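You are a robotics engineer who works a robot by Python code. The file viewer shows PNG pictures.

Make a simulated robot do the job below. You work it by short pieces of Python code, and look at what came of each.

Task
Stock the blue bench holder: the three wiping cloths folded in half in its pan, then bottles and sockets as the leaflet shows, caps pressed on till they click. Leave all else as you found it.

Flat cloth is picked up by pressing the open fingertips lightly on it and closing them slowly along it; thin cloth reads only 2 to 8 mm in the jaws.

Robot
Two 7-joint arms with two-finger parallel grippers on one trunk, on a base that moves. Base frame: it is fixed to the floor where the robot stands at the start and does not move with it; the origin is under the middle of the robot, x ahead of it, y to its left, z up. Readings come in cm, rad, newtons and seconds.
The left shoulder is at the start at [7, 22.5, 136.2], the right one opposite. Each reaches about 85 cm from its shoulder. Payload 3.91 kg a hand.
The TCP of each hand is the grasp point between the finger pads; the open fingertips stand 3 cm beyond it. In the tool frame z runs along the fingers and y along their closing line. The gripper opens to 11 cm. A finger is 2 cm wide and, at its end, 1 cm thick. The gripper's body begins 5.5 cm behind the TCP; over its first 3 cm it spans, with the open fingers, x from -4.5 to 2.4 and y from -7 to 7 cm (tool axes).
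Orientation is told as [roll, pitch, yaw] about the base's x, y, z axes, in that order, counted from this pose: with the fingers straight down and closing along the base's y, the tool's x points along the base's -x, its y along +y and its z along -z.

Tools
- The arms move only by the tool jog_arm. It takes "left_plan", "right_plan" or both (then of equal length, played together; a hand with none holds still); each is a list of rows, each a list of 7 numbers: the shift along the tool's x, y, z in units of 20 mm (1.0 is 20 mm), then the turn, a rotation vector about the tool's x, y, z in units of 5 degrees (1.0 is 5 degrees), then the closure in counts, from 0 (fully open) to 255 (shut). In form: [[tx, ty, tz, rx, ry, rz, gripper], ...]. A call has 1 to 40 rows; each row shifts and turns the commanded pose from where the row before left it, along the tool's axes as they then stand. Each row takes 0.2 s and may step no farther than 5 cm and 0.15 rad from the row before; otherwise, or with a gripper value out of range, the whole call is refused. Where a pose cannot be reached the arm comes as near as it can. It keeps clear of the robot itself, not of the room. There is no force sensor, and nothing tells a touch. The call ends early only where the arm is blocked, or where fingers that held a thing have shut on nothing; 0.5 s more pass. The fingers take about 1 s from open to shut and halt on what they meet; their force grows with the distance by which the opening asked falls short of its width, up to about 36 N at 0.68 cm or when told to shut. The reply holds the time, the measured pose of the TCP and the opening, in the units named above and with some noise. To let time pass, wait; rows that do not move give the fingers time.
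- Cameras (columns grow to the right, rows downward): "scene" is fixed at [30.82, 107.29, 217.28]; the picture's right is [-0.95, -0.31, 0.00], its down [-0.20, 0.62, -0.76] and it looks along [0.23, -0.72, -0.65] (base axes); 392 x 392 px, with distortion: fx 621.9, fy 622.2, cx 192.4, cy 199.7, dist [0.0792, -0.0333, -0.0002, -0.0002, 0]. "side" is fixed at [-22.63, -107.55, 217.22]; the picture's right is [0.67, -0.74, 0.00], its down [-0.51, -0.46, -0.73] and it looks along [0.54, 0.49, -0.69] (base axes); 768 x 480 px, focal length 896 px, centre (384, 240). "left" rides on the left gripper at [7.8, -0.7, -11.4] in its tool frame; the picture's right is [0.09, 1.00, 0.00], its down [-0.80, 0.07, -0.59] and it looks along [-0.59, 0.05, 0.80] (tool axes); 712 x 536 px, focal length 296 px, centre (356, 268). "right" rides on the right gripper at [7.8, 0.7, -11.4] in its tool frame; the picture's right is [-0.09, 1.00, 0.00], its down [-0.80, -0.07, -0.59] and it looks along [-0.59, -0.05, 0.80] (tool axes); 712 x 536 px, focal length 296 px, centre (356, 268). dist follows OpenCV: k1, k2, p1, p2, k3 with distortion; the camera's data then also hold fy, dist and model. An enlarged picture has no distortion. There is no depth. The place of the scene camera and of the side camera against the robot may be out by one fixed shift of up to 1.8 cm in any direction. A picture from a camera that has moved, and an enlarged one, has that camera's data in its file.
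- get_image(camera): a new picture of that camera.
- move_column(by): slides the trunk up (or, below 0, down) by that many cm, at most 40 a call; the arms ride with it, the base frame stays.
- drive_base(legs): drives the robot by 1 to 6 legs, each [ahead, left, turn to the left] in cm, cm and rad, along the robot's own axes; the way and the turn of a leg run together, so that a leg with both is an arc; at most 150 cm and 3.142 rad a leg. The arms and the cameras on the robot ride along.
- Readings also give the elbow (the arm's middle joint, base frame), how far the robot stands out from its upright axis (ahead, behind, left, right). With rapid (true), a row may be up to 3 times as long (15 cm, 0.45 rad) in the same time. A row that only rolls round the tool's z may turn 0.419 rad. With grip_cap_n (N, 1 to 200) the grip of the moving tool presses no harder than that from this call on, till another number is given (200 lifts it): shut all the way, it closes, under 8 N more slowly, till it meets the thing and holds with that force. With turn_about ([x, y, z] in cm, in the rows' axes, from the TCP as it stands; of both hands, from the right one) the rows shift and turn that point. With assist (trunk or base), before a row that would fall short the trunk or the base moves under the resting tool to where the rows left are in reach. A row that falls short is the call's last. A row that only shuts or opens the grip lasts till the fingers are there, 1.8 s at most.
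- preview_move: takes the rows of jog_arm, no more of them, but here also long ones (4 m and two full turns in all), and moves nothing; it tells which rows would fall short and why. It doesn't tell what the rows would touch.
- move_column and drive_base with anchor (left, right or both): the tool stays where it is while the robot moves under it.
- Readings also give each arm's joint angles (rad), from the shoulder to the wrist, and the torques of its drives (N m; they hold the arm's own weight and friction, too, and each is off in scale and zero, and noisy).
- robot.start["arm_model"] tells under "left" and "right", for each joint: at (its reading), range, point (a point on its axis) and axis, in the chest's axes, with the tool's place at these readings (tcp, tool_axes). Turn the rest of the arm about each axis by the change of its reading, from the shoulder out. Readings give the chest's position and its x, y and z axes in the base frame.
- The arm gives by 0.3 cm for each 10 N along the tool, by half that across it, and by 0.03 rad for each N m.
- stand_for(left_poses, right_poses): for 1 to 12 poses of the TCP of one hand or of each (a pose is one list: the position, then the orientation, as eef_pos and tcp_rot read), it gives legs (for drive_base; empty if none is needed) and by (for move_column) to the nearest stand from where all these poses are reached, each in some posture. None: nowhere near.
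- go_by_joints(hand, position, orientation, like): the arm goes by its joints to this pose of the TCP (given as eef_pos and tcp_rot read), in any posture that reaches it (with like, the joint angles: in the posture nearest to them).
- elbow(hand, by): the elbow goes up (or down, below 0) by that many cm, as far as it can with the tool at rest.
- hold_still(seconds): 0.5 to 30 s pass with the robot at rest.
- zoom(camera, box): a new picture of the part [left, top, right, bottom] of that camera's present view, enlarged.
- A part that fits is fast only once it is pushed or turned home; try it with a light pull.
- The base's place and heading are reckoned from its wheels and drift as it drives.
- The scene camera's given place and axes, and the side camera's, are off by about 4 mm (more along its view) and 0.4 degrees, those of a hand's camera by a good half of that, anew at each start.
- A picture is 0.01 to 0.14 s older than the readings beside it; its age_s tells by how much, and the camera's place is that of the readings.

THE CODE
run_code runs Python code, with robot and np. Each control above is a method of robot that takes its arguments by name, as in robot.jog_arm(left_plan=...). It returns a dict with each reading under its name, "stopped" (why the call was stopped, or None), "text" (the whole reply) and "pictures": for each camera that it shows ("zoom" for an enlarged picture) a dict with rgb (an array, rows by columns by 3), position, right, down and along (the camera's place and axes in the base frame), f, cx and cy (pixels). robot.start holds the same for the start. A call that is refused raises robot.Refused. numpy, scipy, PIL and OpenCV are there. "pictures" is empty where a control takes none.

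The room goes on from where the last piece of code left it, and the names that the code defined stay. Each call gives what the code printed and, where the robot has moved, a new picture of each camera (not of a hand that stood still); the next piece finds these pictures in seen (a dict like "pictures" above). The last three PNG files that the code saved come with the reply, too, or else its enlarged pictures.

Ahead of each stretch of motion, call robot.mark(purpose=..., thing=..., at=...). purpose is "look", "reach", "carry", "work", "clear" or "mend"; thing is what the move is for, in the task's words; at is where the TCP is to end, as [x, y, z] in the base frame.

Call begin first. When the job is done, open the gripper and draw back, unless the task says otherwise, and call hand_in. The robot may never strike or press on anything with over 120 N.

Request:
begin()

```text
The code runs in /workdir/runs/start0.
clock: 0.0
left_eef_pos: [37.23, -4.89, 101.4]
left_tcp_rot: [0.0, 0.002, 0.0]
left_width: 11.0
left_joint angles: [0.143, -0.091, -0.761, 1.845, 0.079, -2.011, 0.693]
left_joint torques: [11.61, -6.35, -0.68, 10.7, 0.1, 0.07, 0.05]
left_elbow: [12.7, 18.4, 107.0]
right_eef_pos: [39.55, -46.98, 103.2]
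right_tcp_rot: [0.002, 0.0, 0.0]
right_width: 11.0
right_joint angles: [-0.637, 1.829, 0.248, 1.777, -1.131, 0.122, 1.918]
right_joint torques: [6.58, 14.69, 7.75, -0.78, -0.09, 0.0, -0.03]
right_elbow: [13.4, -51.4, 141.6]
trunk travel left (down, up): [-85.7, 8.3]
robot x, y, heading: [-0.1, -0.25, 0.003]
stands out: [44.0, 26.0, 28.0, 58.0]
chest position: [0.4, -0.33, 136.2]
chest axes: [[1.0, 0.0, -0.0029], [0.0, 1.0, 0.0024], [0.0029, -0.0024, 1.0]]
at 0 s; pictures: scene, right, left, side
```

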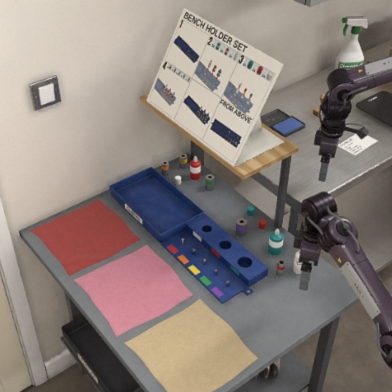

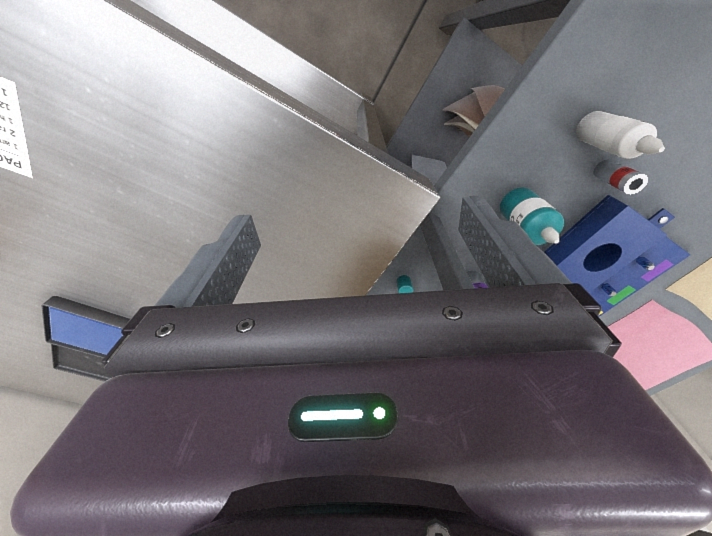

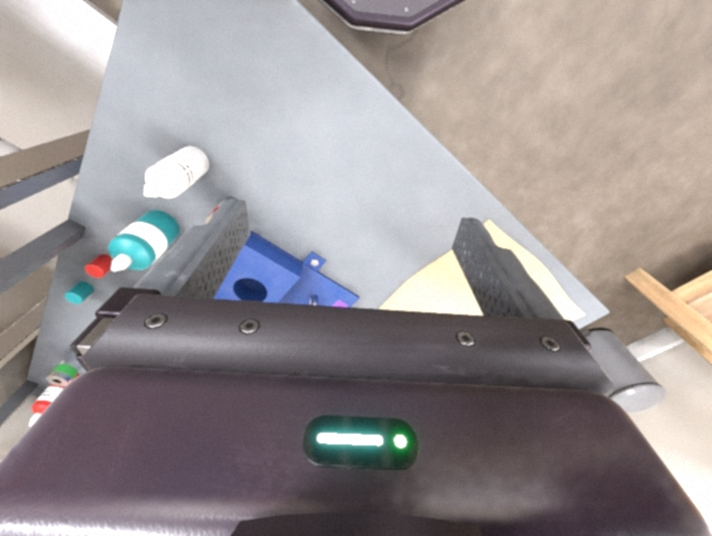

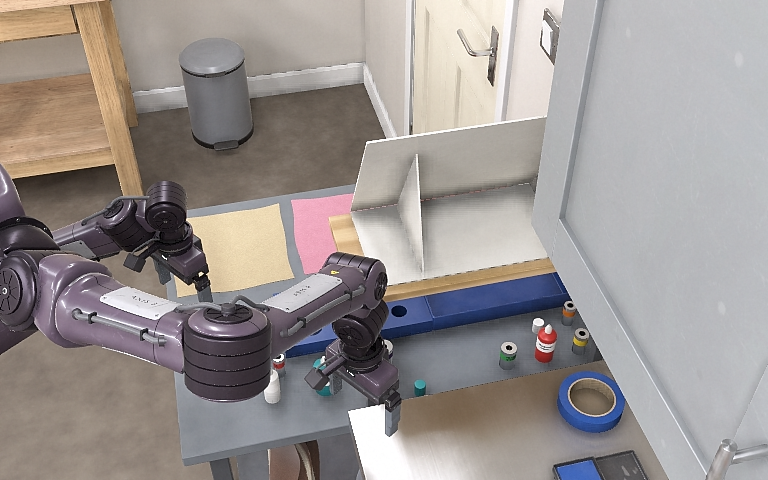

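```python
from PIL import Image
import cv2
print(robot.start.keys())
print(robot.start['arm_model'])
def sv(r,name,key='zoom'):
    Image.fromarray(r['pictures'][key]['rgb']).save(name)
r=robot.zoom(camera='scene',box=[140,0,300,170]); sv(r,'a.png'); print({k:v for k,v in r['pictures']['zoom'].items() if k!='rgb'}, r['pictures']['zoom']['rgb'].shape)
r=robot.zoom(camera='scene',box=[140,140,320,320]); sv(r,'b.png')
r=robot.zoom(camera='scene',box=[10,160,270,392]); sv(r,'c.png')
```

```text
dict_keys(['stopped', 'text', 'clock', 'left_eef_pos', 'left_tcp_rot', 'left_width', 'left_joint angles', 'left_joint torques', 'left_elbow', 'right_eef_pos', 'right_tcp_rot', 'right_width', 'right_joint angles', 'right_joint torques', 'right_elbow', 'trunk travel left (down, up)', 'robot x, y, heading', 'stands out', 'chest position', 'chest axes', 'pictures', 'arm_model'])
{'left': {'at': [0.14399, -0.09163, -0.76027, 1.84464, 0.07837, -2.01044, 0.6929], 'range': [[-1.15192, 2.96706], [-0.40143, 2.56563], [-2.56563, 2.56563], [0.03491, 2.51327], [-1.46608, 1.46608], [-2.00713, 2.00713], [-3.00197, 3.00197]], 'point': [[6.6, 15.83, 0.0], [6.6, 22.83, -0.02], [7.91, 21.98, -8.88], [12.39, 18.64, -29.22], [31.35, -0.01, -18.77], [36.55, -4.33, -15.54], [36.58, -4.35, -21.04]], 'axis': [[0.0, -1.0, 0.0024], [0.9892, 0.0003, 0.1463], [-0.1457, 0.0938, 0.9849], [-0.6914, -0.7217, -0.0335], [-0.3316, 0.2757, 0.9022], [-0.6389, -0.7693, 0.0003], [-0.0047, 0.0042, 1.0]], 'slides': [False, False, False, False, False, False, False], 'tcp': [36.64, -4.41, -34.54], 'tool_axes': [[-1.0, 0.0002, -0.0047], [0.0002, 1.0, -0.0042], [0.0047, -0.0042, -1.0]]}, 'right': {'at': [-0.6367, 1.8298, 0.24714, 1.7764, -1.13115, 0.12182, 1.91829], 'range': [[-1.15192, 2.96706], [-0.40143, 2.56563], [-2.56563,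 2.56563], [0.03491, 2.51327], [-1.46608, 1.46608], [-2.00713, 2.00713], [-3.00197, 3.00197]], 'point': [[6.6, -15.17, 0.08], [6.6, -22.17, 0.09], [7.97, -30.87, 1.97], [13.0, -51.04, 5.59], [38.49, -45.56, -6.09], [38.84, -46.44, -13.53], [38.87, -46.45, -19.03]], 'axis': [[0.0, -1.0, 0.0024], [-0.8057, 0.0014, 0.5923], [0.1517, -0.9661, 0.2087], [0.358, 0.2506, 0.8995], [0.3366, -0.9332, 0.126], [0.9405, 0.3398, 0.0042], [0.0055, -0.0028, -1.0]], 'slides': [False, False, False, False, False, False, False], 'tcp': [38.95, -46.49, -32.53], 'tool_axes': [[-1.0, 0.0007, -0.0055], [0.0007, 1.0, -0.0028], [0.0055, -0.0028, -1.0]]}}
{'position': array([ 30.82, 107.29, 217.28]), 'right': array([-0.9507, -0.31  ,  0.    ]), 'down': array([-0.203 ,  0.6226, -0.7557]), 'along': array([ 0.2343, -0.7185, -0.6549]), 'f': 1447.7, 'cx': 131.9, 'cy': 460.9, 'age_s': 0.11} (392, 392, 3)
at 0 s; pictures: a.png, b.png, c.png
```

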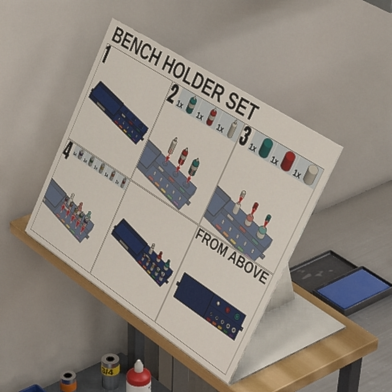

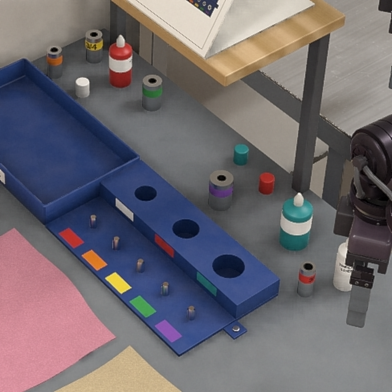

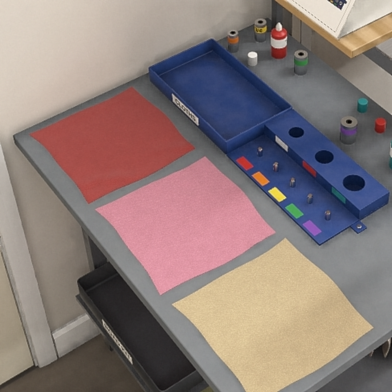

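```python
def zs(cam,box,name,sc=2):
    r=robot.zoom(camera=cam,box=box); p=r['pictures']['zoom']
    im=Image.fromarray(p['rgb']); im=im.resize((im.width*sc,im.height*sc),Image.LANCZOS); im.save(name); return p
p=zs('scene',[190,30,255,95],'a.png')
p=zs('scene',[220,50,285,115],'b.png')
p=zs('scene',[145,55,210,120],'c.png')
```

```text
at 0 s; pictures: a.png, b.png, c.png
```

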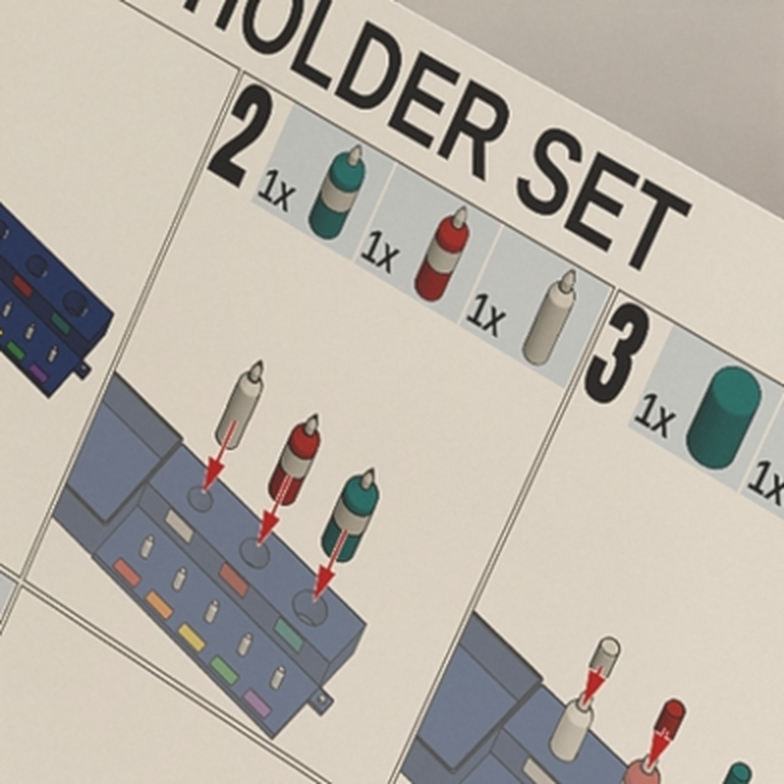

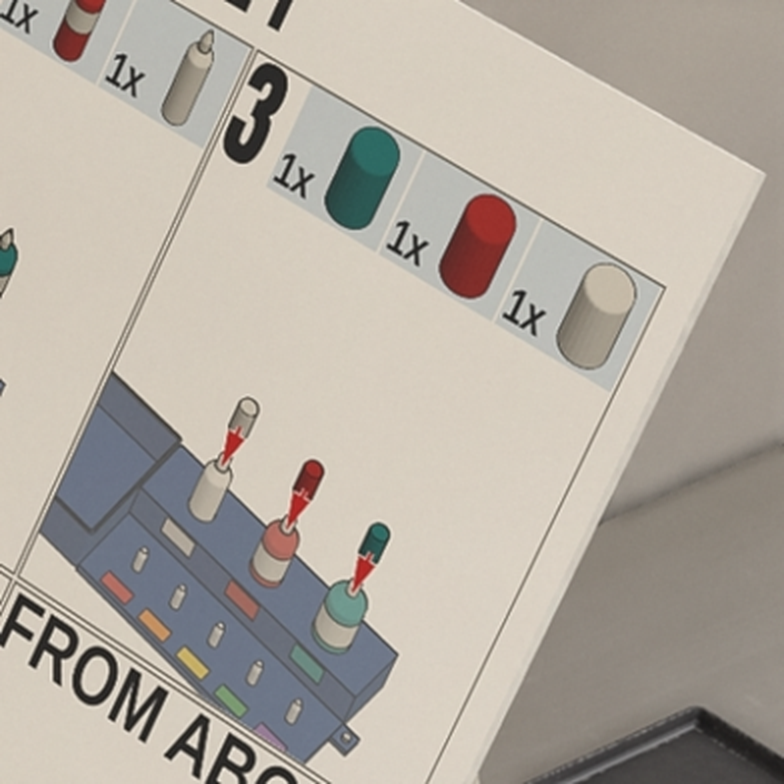

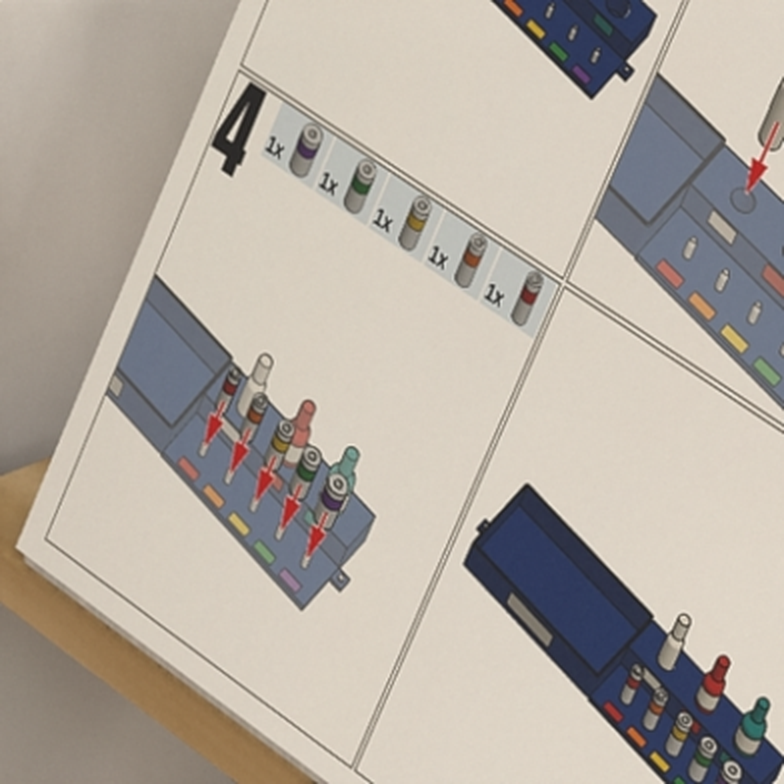

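```python
p=zs('scene',[170,80,235,145],'a.png')
p=zs('scene',[200,95,265,160],'b.png')
p=zs('scene',[160,10,225,75],'c.png')
```

```text
at 0 s; pictures: a.png, b.png, c.png
```

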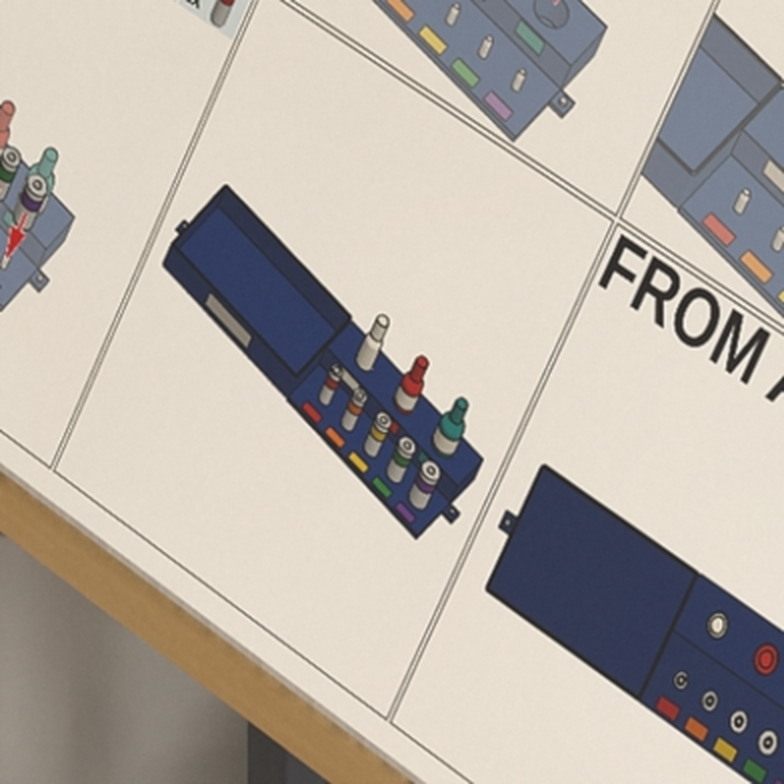

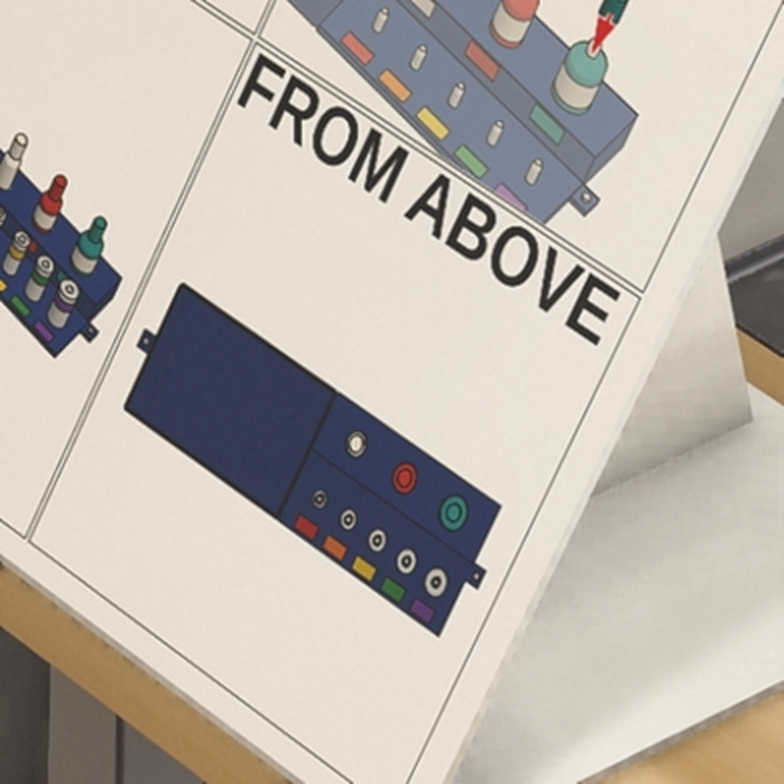

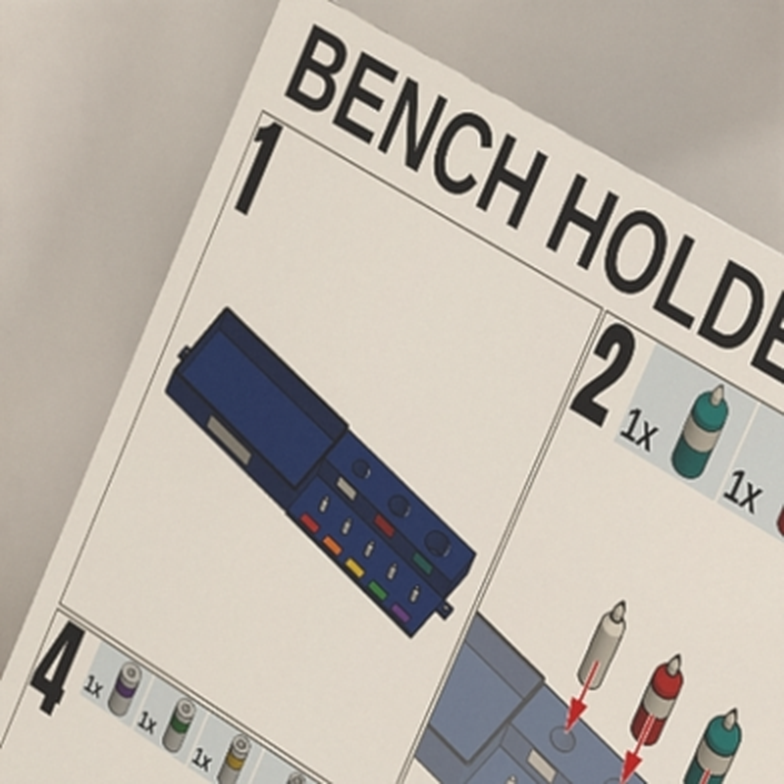

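```python
P={}
def zs(cam,box,name,sc=2,key=None):
    r=robot.zoom(camera=cam,box=box); p=dict(r['pictures']['zoom'])
    im=Image.fromarray(p['rgb']); im=im.resize((im.width*sc,im.height*sc),Image.LANCZOS); im.save(name)
    p['sc']=sc; p['big']=np.array(im)
    if key: P[key]=p
    return p
def ray(p,u,v):
    sc=p.get('sc',1)
    u=(u+0.5)/sc-0.5; v=(v+0.5)/sc-0.5
    x=(u-p['cx'])/p['f']; y=(v-p['cy'])/p.get('fy',p['f'])
    if 'dist' in p and p['dist'] is not None:
        x,y=cv2.undistortPoints(np.array([[[x,y]]],float),np.eye(3),np.array(p['dist'],float))[0,0]
    d=np.array(p['along'])+x*np.array(p['right'])+y*np.array(p['down'])
    return np.array(p['position'],float), d/np.linalg.norm(d)
def onz(p,u,v,z):
    o,d=ray(p,u,v); return o+d*(z-o[2])/d[2]
def tri(*rays):
    A=np.zeros((3,3));b=np.zeros(3)
    for o,d in rays:
        M=np.eye(3)-np.outer(d,d);A+=M;b+=M@o
    x=np.linalg.solve(A,b)
    return x,[round(float(np.linalg.norm(np.cross(x-o,d))),2) for o,d in rays]
def proj(p,X):
    sc=p.get('sc',1)
    d=np.array(X,float)-np.array(p['position']); z=d@np.array(p['along'])
    x=d@np.array(p['right'])/z; y=d@np.array(p['down'])/z
    if 'dist' in p and p['dist'] is not None:
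        k1,k2,p1,p2,k3=p['dist']; r2=x*x+y*y; g=1+k1*r2+k2*r2*r2+k3*r2**3
        x,y=x*g+2*p1*x*y+p2*(r2+2*x*x), y*g+p1*(r2+2*y*y)+2*p2*x*y
    u=x*p['f']+p['cx']; v=y*p.get('fy',p['f'])+p['cy']
    return np.array([(u+0.5)*sc-0.5,(v+0.5)*sc-0.5])
np.set_printoptions(precision=2,suppress=True)
for k,v in robot.start['pictures'].items(): print(k,{a:b for a,b in v.items() if a!='rgb'})
p=zs('scene',[150,140,240,230],'a.png',key='s1')
p=zs('scene',[200,195,320,315],'b.png',key='s2')
p=zs('side',[380,260,620,410],'c.png',sc=1,key='d1'); print(p['rgb'].shape)
```

```text
scene {'position': array([ 30.82, 107.29, 217.28]), 'right': array([-0.95, -0.31,  0.  ]), 'down': array([-0.2 ,  0.62, -0.76]), 'along': array([ 0.23, -0.72, -0.65]), 'f': 621.9, 'cx': 192.4, 'cy': 199.7, 'fy': 622.2, 'dist': array([ 0.08, -0.03, -0.  , -0.  ,  0.  ]), 'model': 'radial', 'age_s': 0.11}
right {'position': array([ 31.8 , -46.27, 114.57]), 'right': array([0.09, 1.  , 0.  ]), 'down': array([ 0.8 , -0.07,  0.59]), 'along': array([ 0.59, -0.05, -0.8 ]), 'f': 295.8, 'cx': 356.0, 'cy': 268.0, 'age_s': 0.099}
left {'position': array([ 29.53,  -5.53, 112.87]), 'right': array([-0.09,  1.  ,  0.  ]), 'down': array([0.8 , 0.07, 0.59]), 'along': array([ 0.59,  0.05, -0.8 ]), 'f': 295.8, 'cx': 356.0, 'cy': 268.0, 'age_s': 0.09}
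side {'position': array([ -22.63, -107.55,  217.22]), 'right': array([ 0.67, -0.74,  0.  ]), 'down': array([-0.51, -0.46, -0.73]), 'along': array([ 0.54,  0.49, -0.69]), 'f': 895.7, 'cx': 384.0, 'cy': 240.0, 'age_s': 0.098}
(480, 768, 3)
at 0 s; pictures: a.png, b.png, c.png
```

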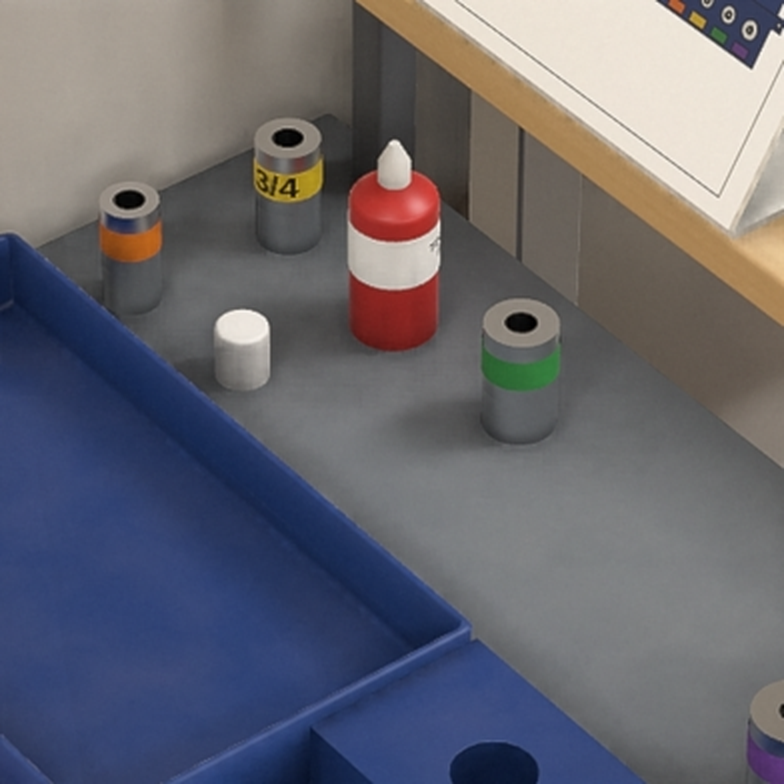

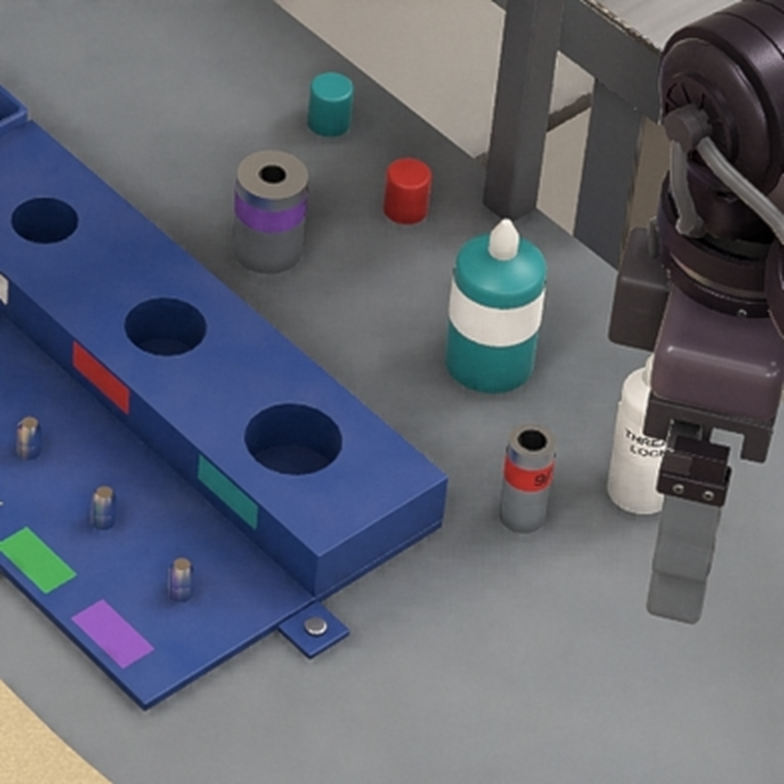

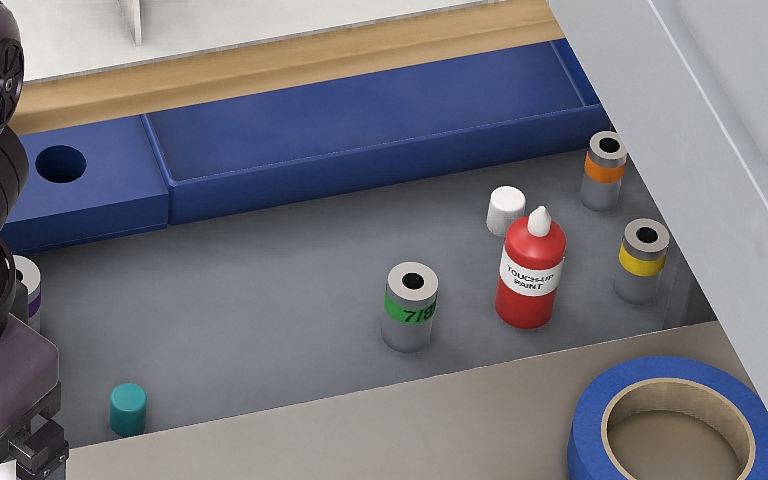

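```python
s1,s2,d1=P['s1'],P['s2'],P['d1']
pts={'green':((521,322),(413,281)),'yellow':((288,137),(647,235)),'orange':((130,199),(609,145)),'redtip':((394,143),(542,208)),'wcap':((242,325),(508,198)),'pan corner':((469,629),(171,184))}
for k,(a,b) in pts.items(): print(k,*tri(ray(s1,*a),ray(d1,*b)))
print('tealcap',*tri(ray(s2,331,86),ray(d1,128,395)))
print('whole',*tri(ray(s2,44,220),ray(d1,61,163)))
p=zs('scene',[10,170,250,392],'a.png',key='s3',sc=3)
p=zs('side',[140,170,400,332],'b.png',key='d2',sc=2)
p=zs('side',[160,290,440,465],'c.png',key='d3',sc=2)
```

```text
green [ 75.97 -51.05  84.6 ] [0.36, 0.36]
yellow [ 88.41 -59.47  84.67] [0.37, 0.37]
orange [ 93.11 -53.61  84.66] [0.36, 0.36]
redtip [ 82.53 -55.18  88.82] [0.35, 0.35]
wcap [ 87.29 -50.39  82.11] [0.37, 0.37]
pan corner [ 73.01 -34.68  83.41] [0.32, 0.32]
tealcap [ 59.54 -42.71  82.06] [0.34, 0.34]
whole [ 70.06 -28.14  82.94] [0.32, 0.32]
at 0 s; pictures: a.png, b.png, c.png
```

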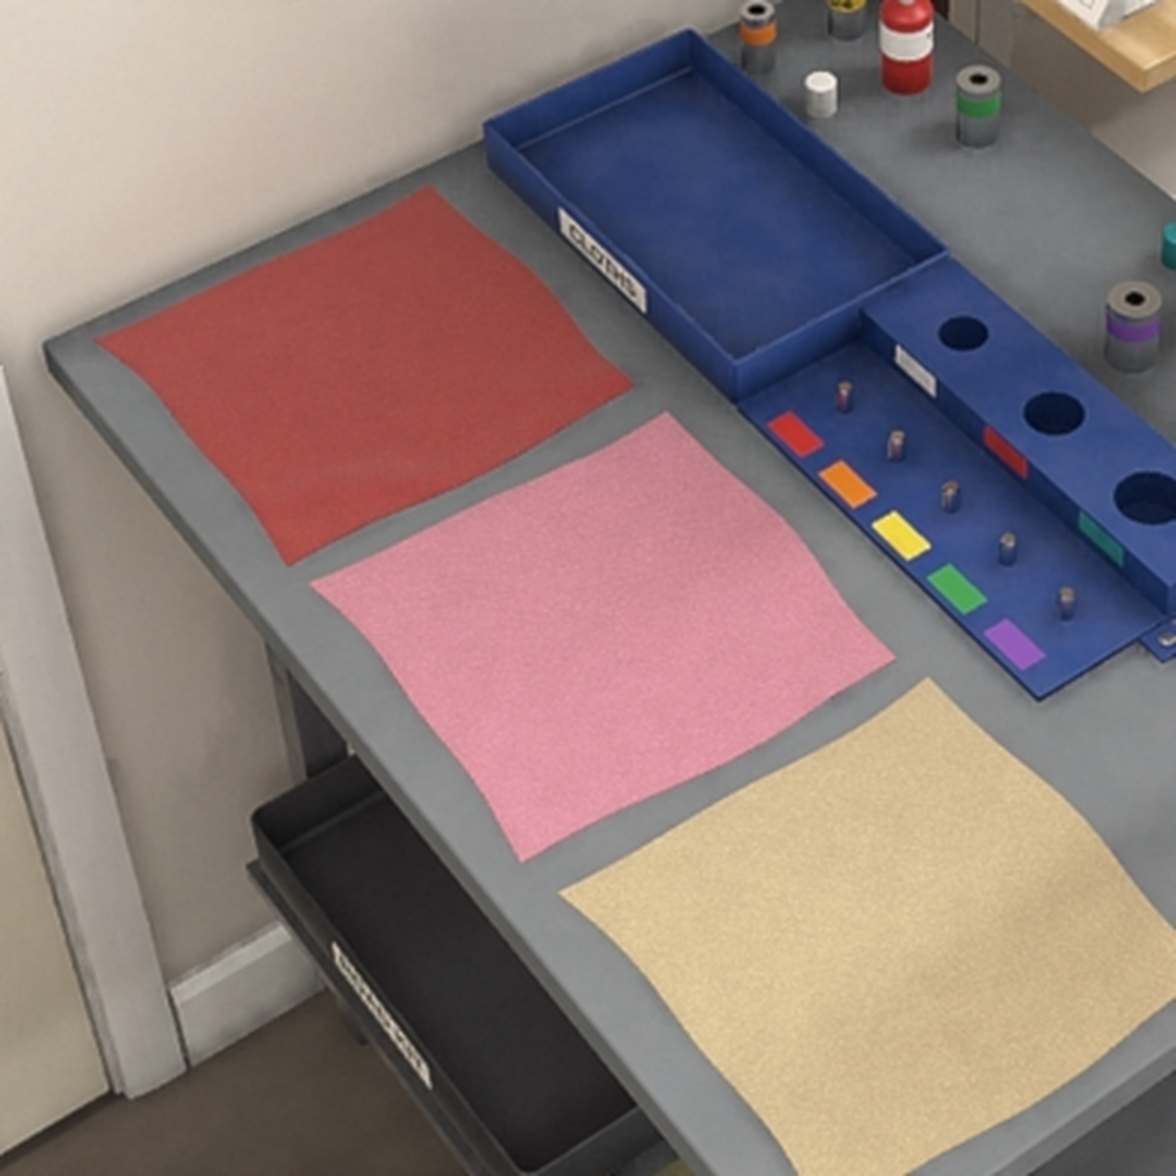

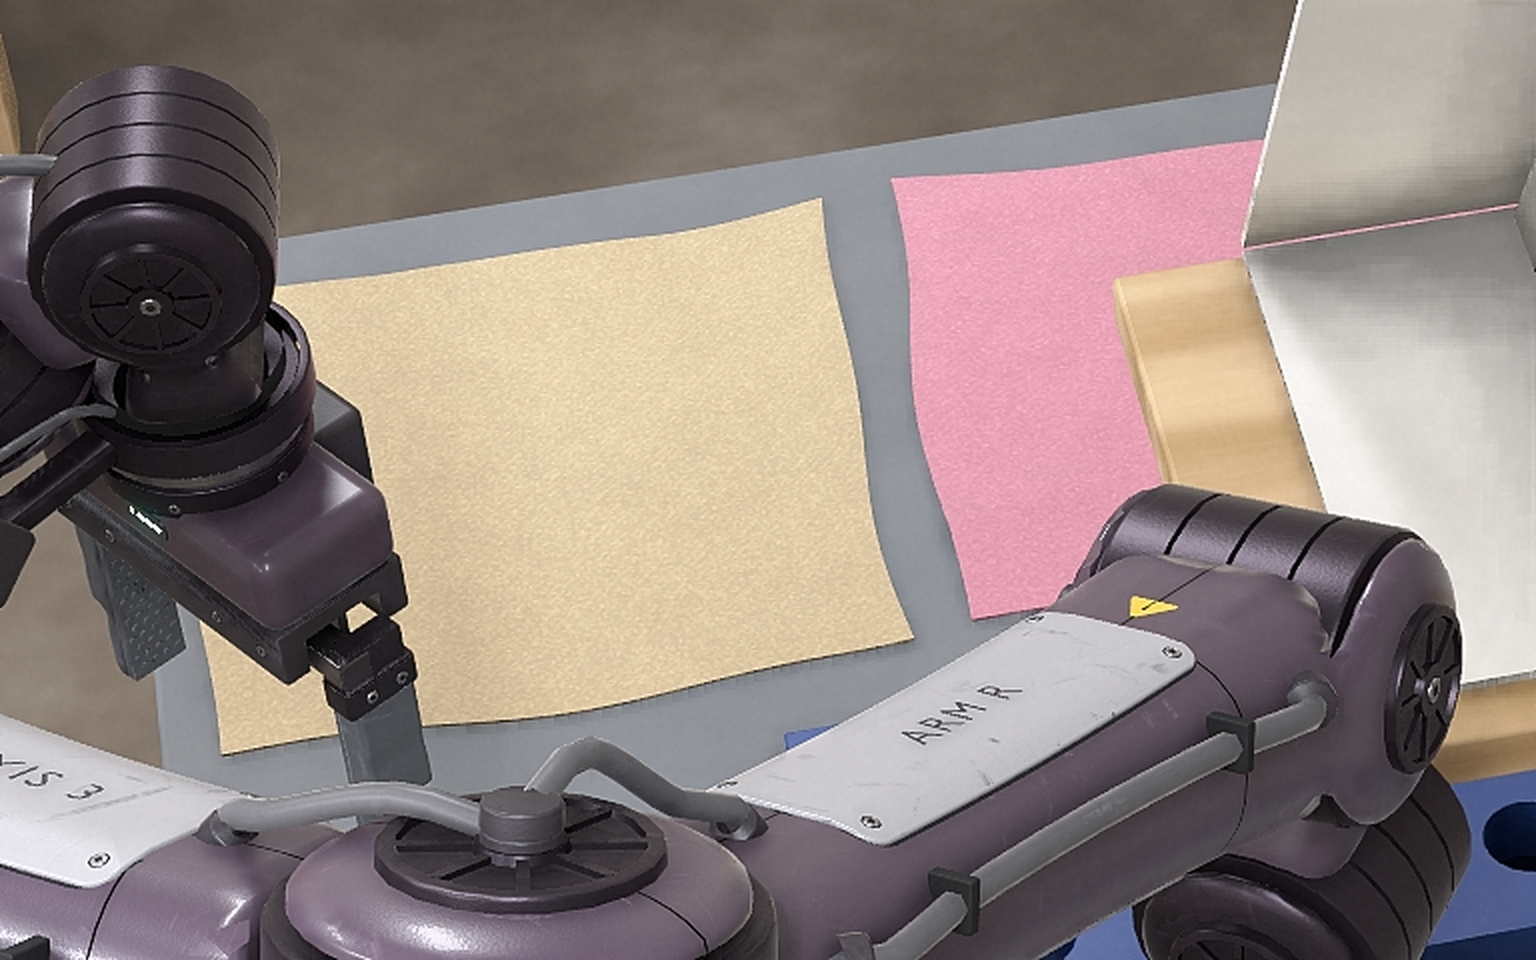

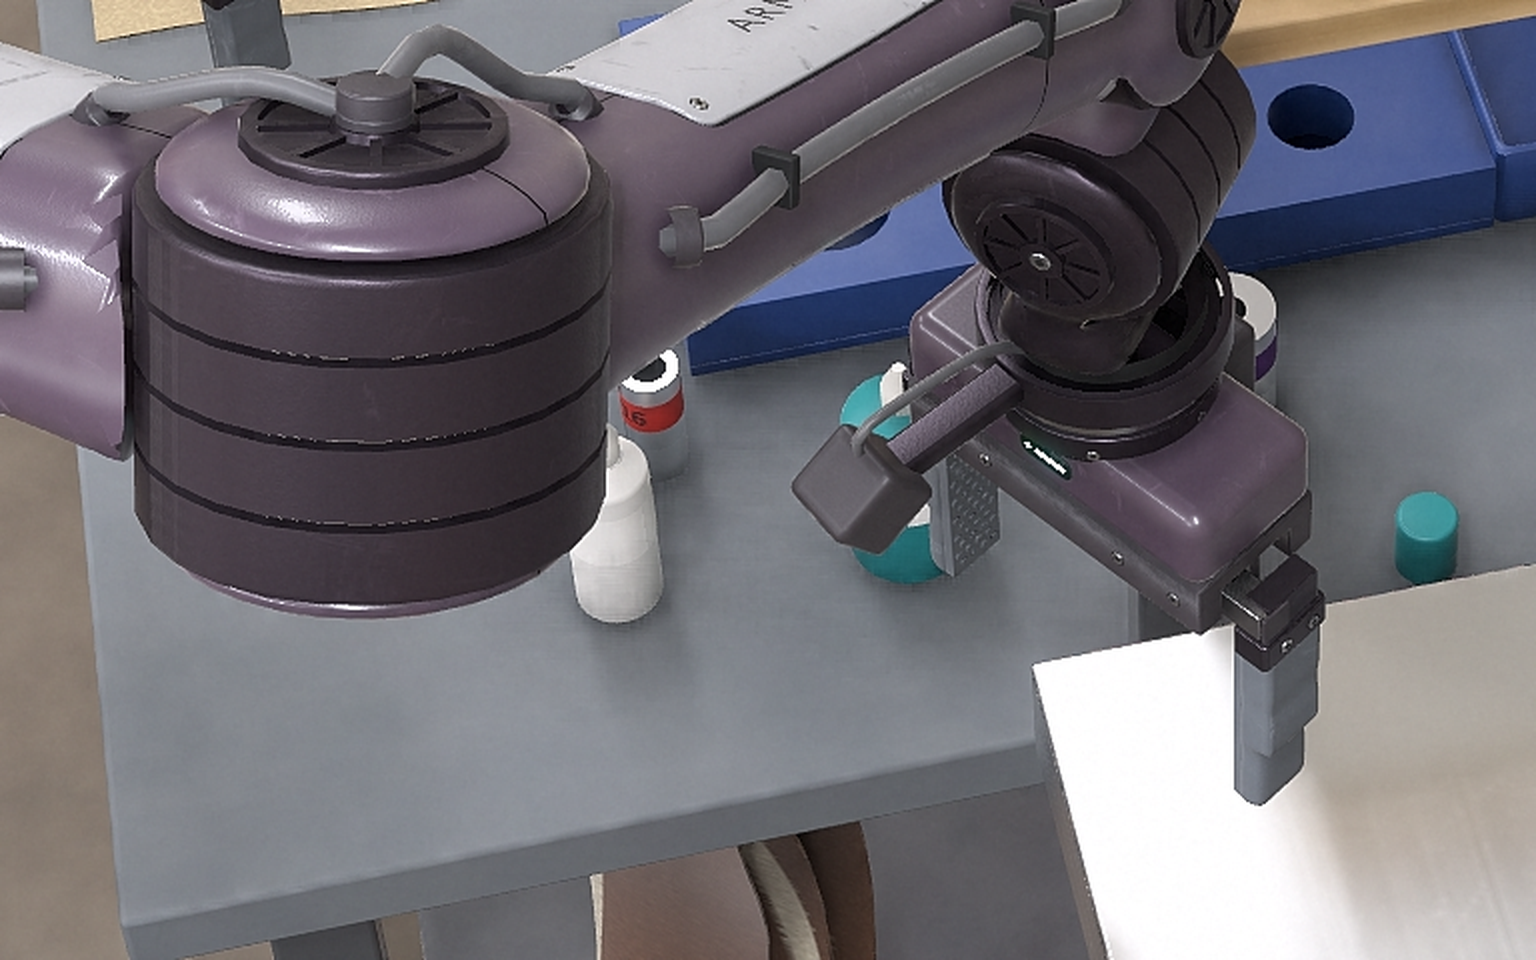

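```python
s3,d2,d3=P['s3'],P['d2'],P['d3']
for k,(a,b) in {'y1':((560,892),(822,198)),'y2':((929,677),(914,638)),'p1':((520,862),(892,179)),'p2':((895,659),(973,619))}.items(): print(k,*tri(ray(s3,*a),ray(d2,*b)))
p=zs('left',[130,130,400,330],'a.png',key='l1',sc=2)
p=zs('right',[480,90,712,320],'b.png',key='r1',sc=2)
p=zs('scene',[130,60,392,322],'c.png',key='s4',sc=3)
```

```text
y1 [78.95 17.2  79.6 ] [0.31, 0.31]
y2 [64.44 -3.27 79.7 ] [0.31, 0.31]
p1 [81.75 16.05 79.54] [0.38, 0.38]
p2 [66.71 -4.04 79.55] [0.37, 0.37]
at 0 s; pictures: a.png, b.png, c.png
```

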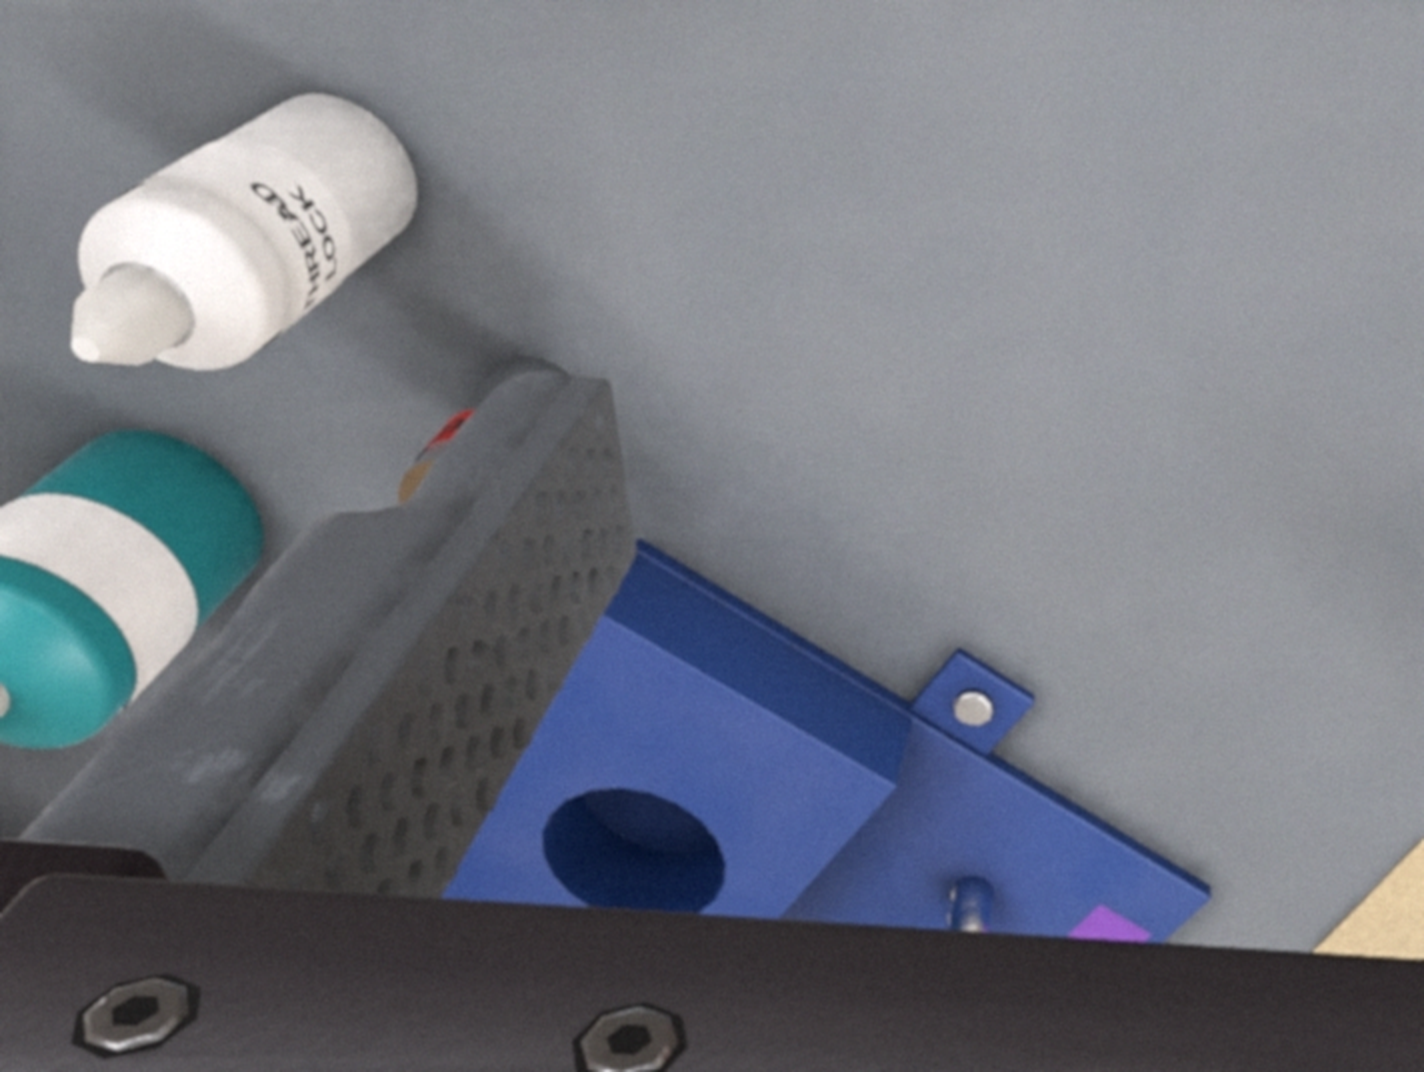

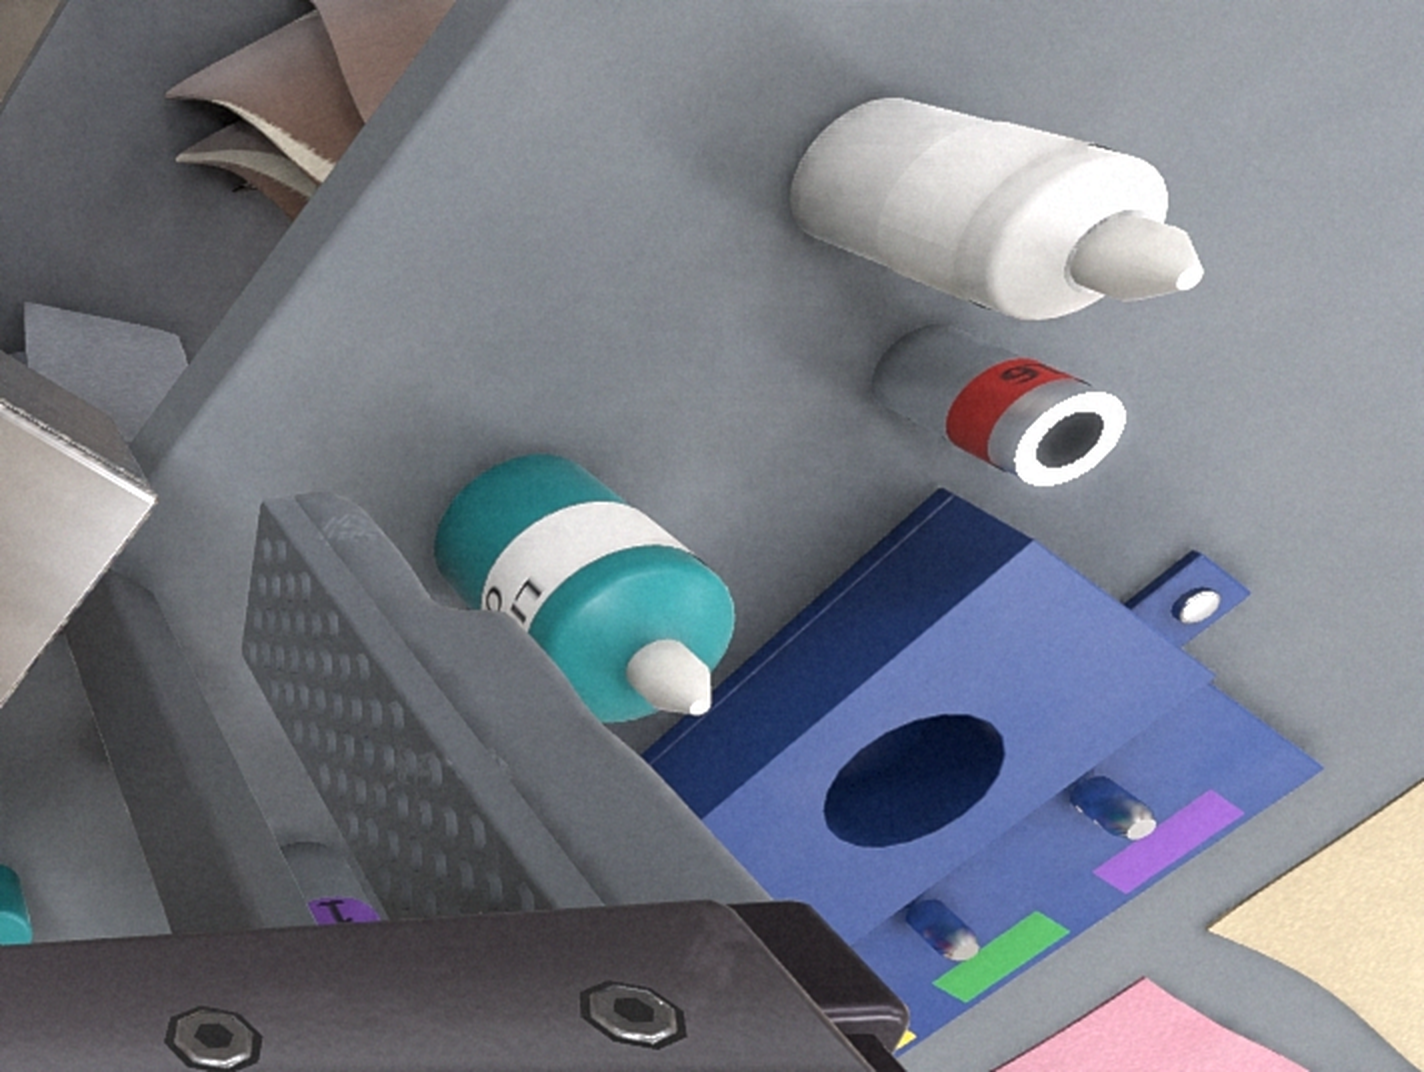

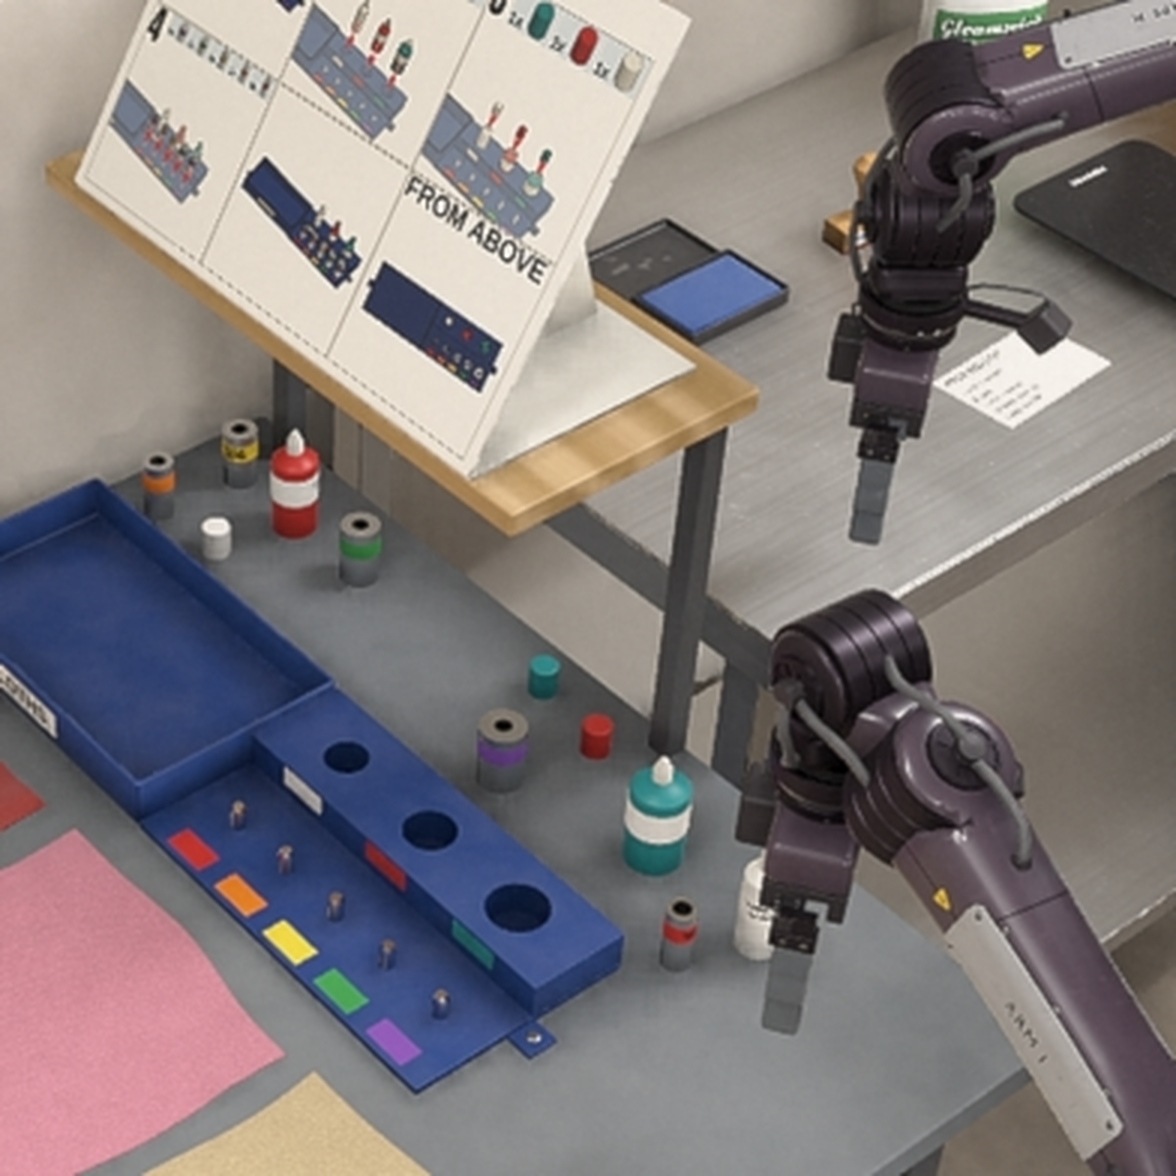

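```python
l1,r1,s4=P['l1'],P['r1'],P['s4']
F={'screw':((973,708),(1200,605),(315,626)),'corner':((1210,889),(1323,768),(146,707)),'hole':((633,852),(914,780),(293,439)),'blockc':((897,783),(1214,677),(319,556)),'tabc':((1034,698),(1250,593),(311,656)),'tabc2':((958,650),(1197,552),(349,631))}
for k,(a,b,c) in F.items():
    X,e=tri(ray(l1,*a),ray(r1,*b)); print(k,X,e,'scene px err',proj(s2,X)-c, onz(s2,*c,X[2])-X)
print('wtip',*tri(ray(l1,87,348),ray(r1,1189,275)))
print('tealtip',*tri(ray(s2,505,222),ray(r1,699,706)))
print('redsock',*tri(ray(s2,532,440),ray(r1,1070,438)))
print('y2',*tri(ray(s3,929,677),ray(r1,1209,930)))
z=79.55
for n,pp in {'red':[(96,342),(430,186),(634,384),(288,567)],'pink':[(309,583),(667,411),(895,659),(520,862)],'yel':[(560,892),(929,677)],'table':[(44,343),(715,1176)]}.items():
    print(n,[onz(s3,*q,z).round(1) for q in pp])
print('yel3',onz(d2,220,755,z))
print('pan',[onz(s3,*q,83.4).round(1) for q in [(485,124),(690,30),(947,253),(738,367)]])
print('table',onz(d3,125,928,z),onz(d3,1030,743,z),onz(d2,160,700,z),onz(s1,332,116,z))
side=robot.start['pictures']['side']; scene=robot.start['pictures']['scene']
print('shelf',*tri(ray(s4,513,519),ray(d2,1114,281)))
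print('leaflet foot',*tri(ray(s4,470,477),ray(d2,1243,248)))
print('leaflet top',*tri(ray(s4,690,19),ray(side,366,141)))
```

```text
screw [52.46 -8.99 80.98] [0.06, 0.06] scene px err [-9.72  5.45] [-0.32 -0.43  0.  ]
corner [58.32 -2.47 80.8 ] [0.08, 0.08] scene px err [-11.37   5.54] [-0.38 -0.45  0.  ]
hole [ 55.62 -16.98  83.7 ] [0.04, 0.04] scene px err [-8.56  5.77] [-0.27 -0.46  0.  ]
blockc [ 52.99 -10.49  83.61] [0.01, 0.01] scene px err [-13.4    7.54] [-0.44 -0.61 -0.  ]
tabc [52.34 -7.49 80.64] [0.0, 0.0] scene px err [-11.84   6.3 ] [-0.4  -0.51 -0.  ]
tabc2 [51.07 -9.42 80.53] [0.05, 0.05] scene px err [-10.82   7.63] [-0.34 -0.57  0.  ]
wtip [ 40.56 -21.98  89.47] [0.11, 0.11]
tealtip [ 48.53 -27.96  89.67] [0.07, 0.07]
redsock [ 45.04 -19.01  85.51] [0.1, 0.1]
y2 [64.54 -2.54 80.89] [0.08, 0.08]
red [array([124.7, -13.6,  79.5]), array([110.6, -34.5,  79.5]), array([ 90. , -20.8,  79.5]), array([104. ,   0.2,  79.5])]
pink [array([102.2,   1. ,  79.5]), array([ 87.1, -19.2,  79.5]), array([67.1, -4.2, 79.5]), array([82.1, 15.9, 79.5])]
yel [array([79.3, 17. , 79.5]), array([64.8, -3.6, 79.5])]
table [array([127.9, -12.4,  79.5]), array([65.2, 30.5, 79.5])]
yel3 [43.61 10.9  79.55]
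pan [array([107.5, -37.6,  83.4]), array([ 97.9, -51.8,  83.4]), array([ 73.5, -34.9,  83.4]), array([ 82.8, -20.6,  83.4])]
table [ 19.58 -21.07  79.55] [ 44.45 -37.87  79.55] [43.87 14.64 79.55] [ 89.73 -68.24  79.55]
shelf [ 58.16 -21.54 112.17] [0.23, 0.23]
leaflet foot [ 61.41 -23.84 112.79] [0.31, 0.31]
leaflet top [ 53.01 -35.82 138.94] [0.2, 0.2]
at 0 s; pictures: none, as the robot has not moved
```

```python
th=np.radians(-34.0); U=np.array([np.cos(th),np.sin(th),0]); V=np.array([-np.sin(th),np.cos(th),0]); Z=np.array([0,0,1.])
def uv(X): X=np.array(X,float); return np.array([X@U,X@V,X[2]])
def xy(u,v,z): return u*U+v*V+z*Z
left=robot.start['pictures']['left']; right=robot.start['pictures']['right']
for n,q in {'bin':(222,150),'corner':(364,108),'wall left':(135,116),'door base':(388,138),'bench leg':(136,200)}.items(): print(n,uv(onz(side,*q,-0.9)))
for n,q in {'skirt':(50,382),'doorframe':(40,388)}.items(): print(n,uv(onz(scene,*q,-0.9)))
p=zs('side',[0,0,400,250],'a.png',key='d4',sc=2)
p=zs('left',[280,0,712,400],'b.png',key='l2',sc=2)
p=zs('side',[340,0,768,270],'c.png',key='d5',sc=2)
```

```text
bin [ 46.89 189.14  -0.9 ]
corner [108.17 203.74  -0.9 ]
wall left [ 14.3 221.   -0.9]
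door base [112.89 180.99  -0.9 ]
bench leg [ 12.35 166.32  -0.9 ]
skirt [111.71  63.98  -0.9 ]
doorframe [111.75  68.3   -0.9 ]
at 0 s; pictures: a.png, b.png, c.png
```

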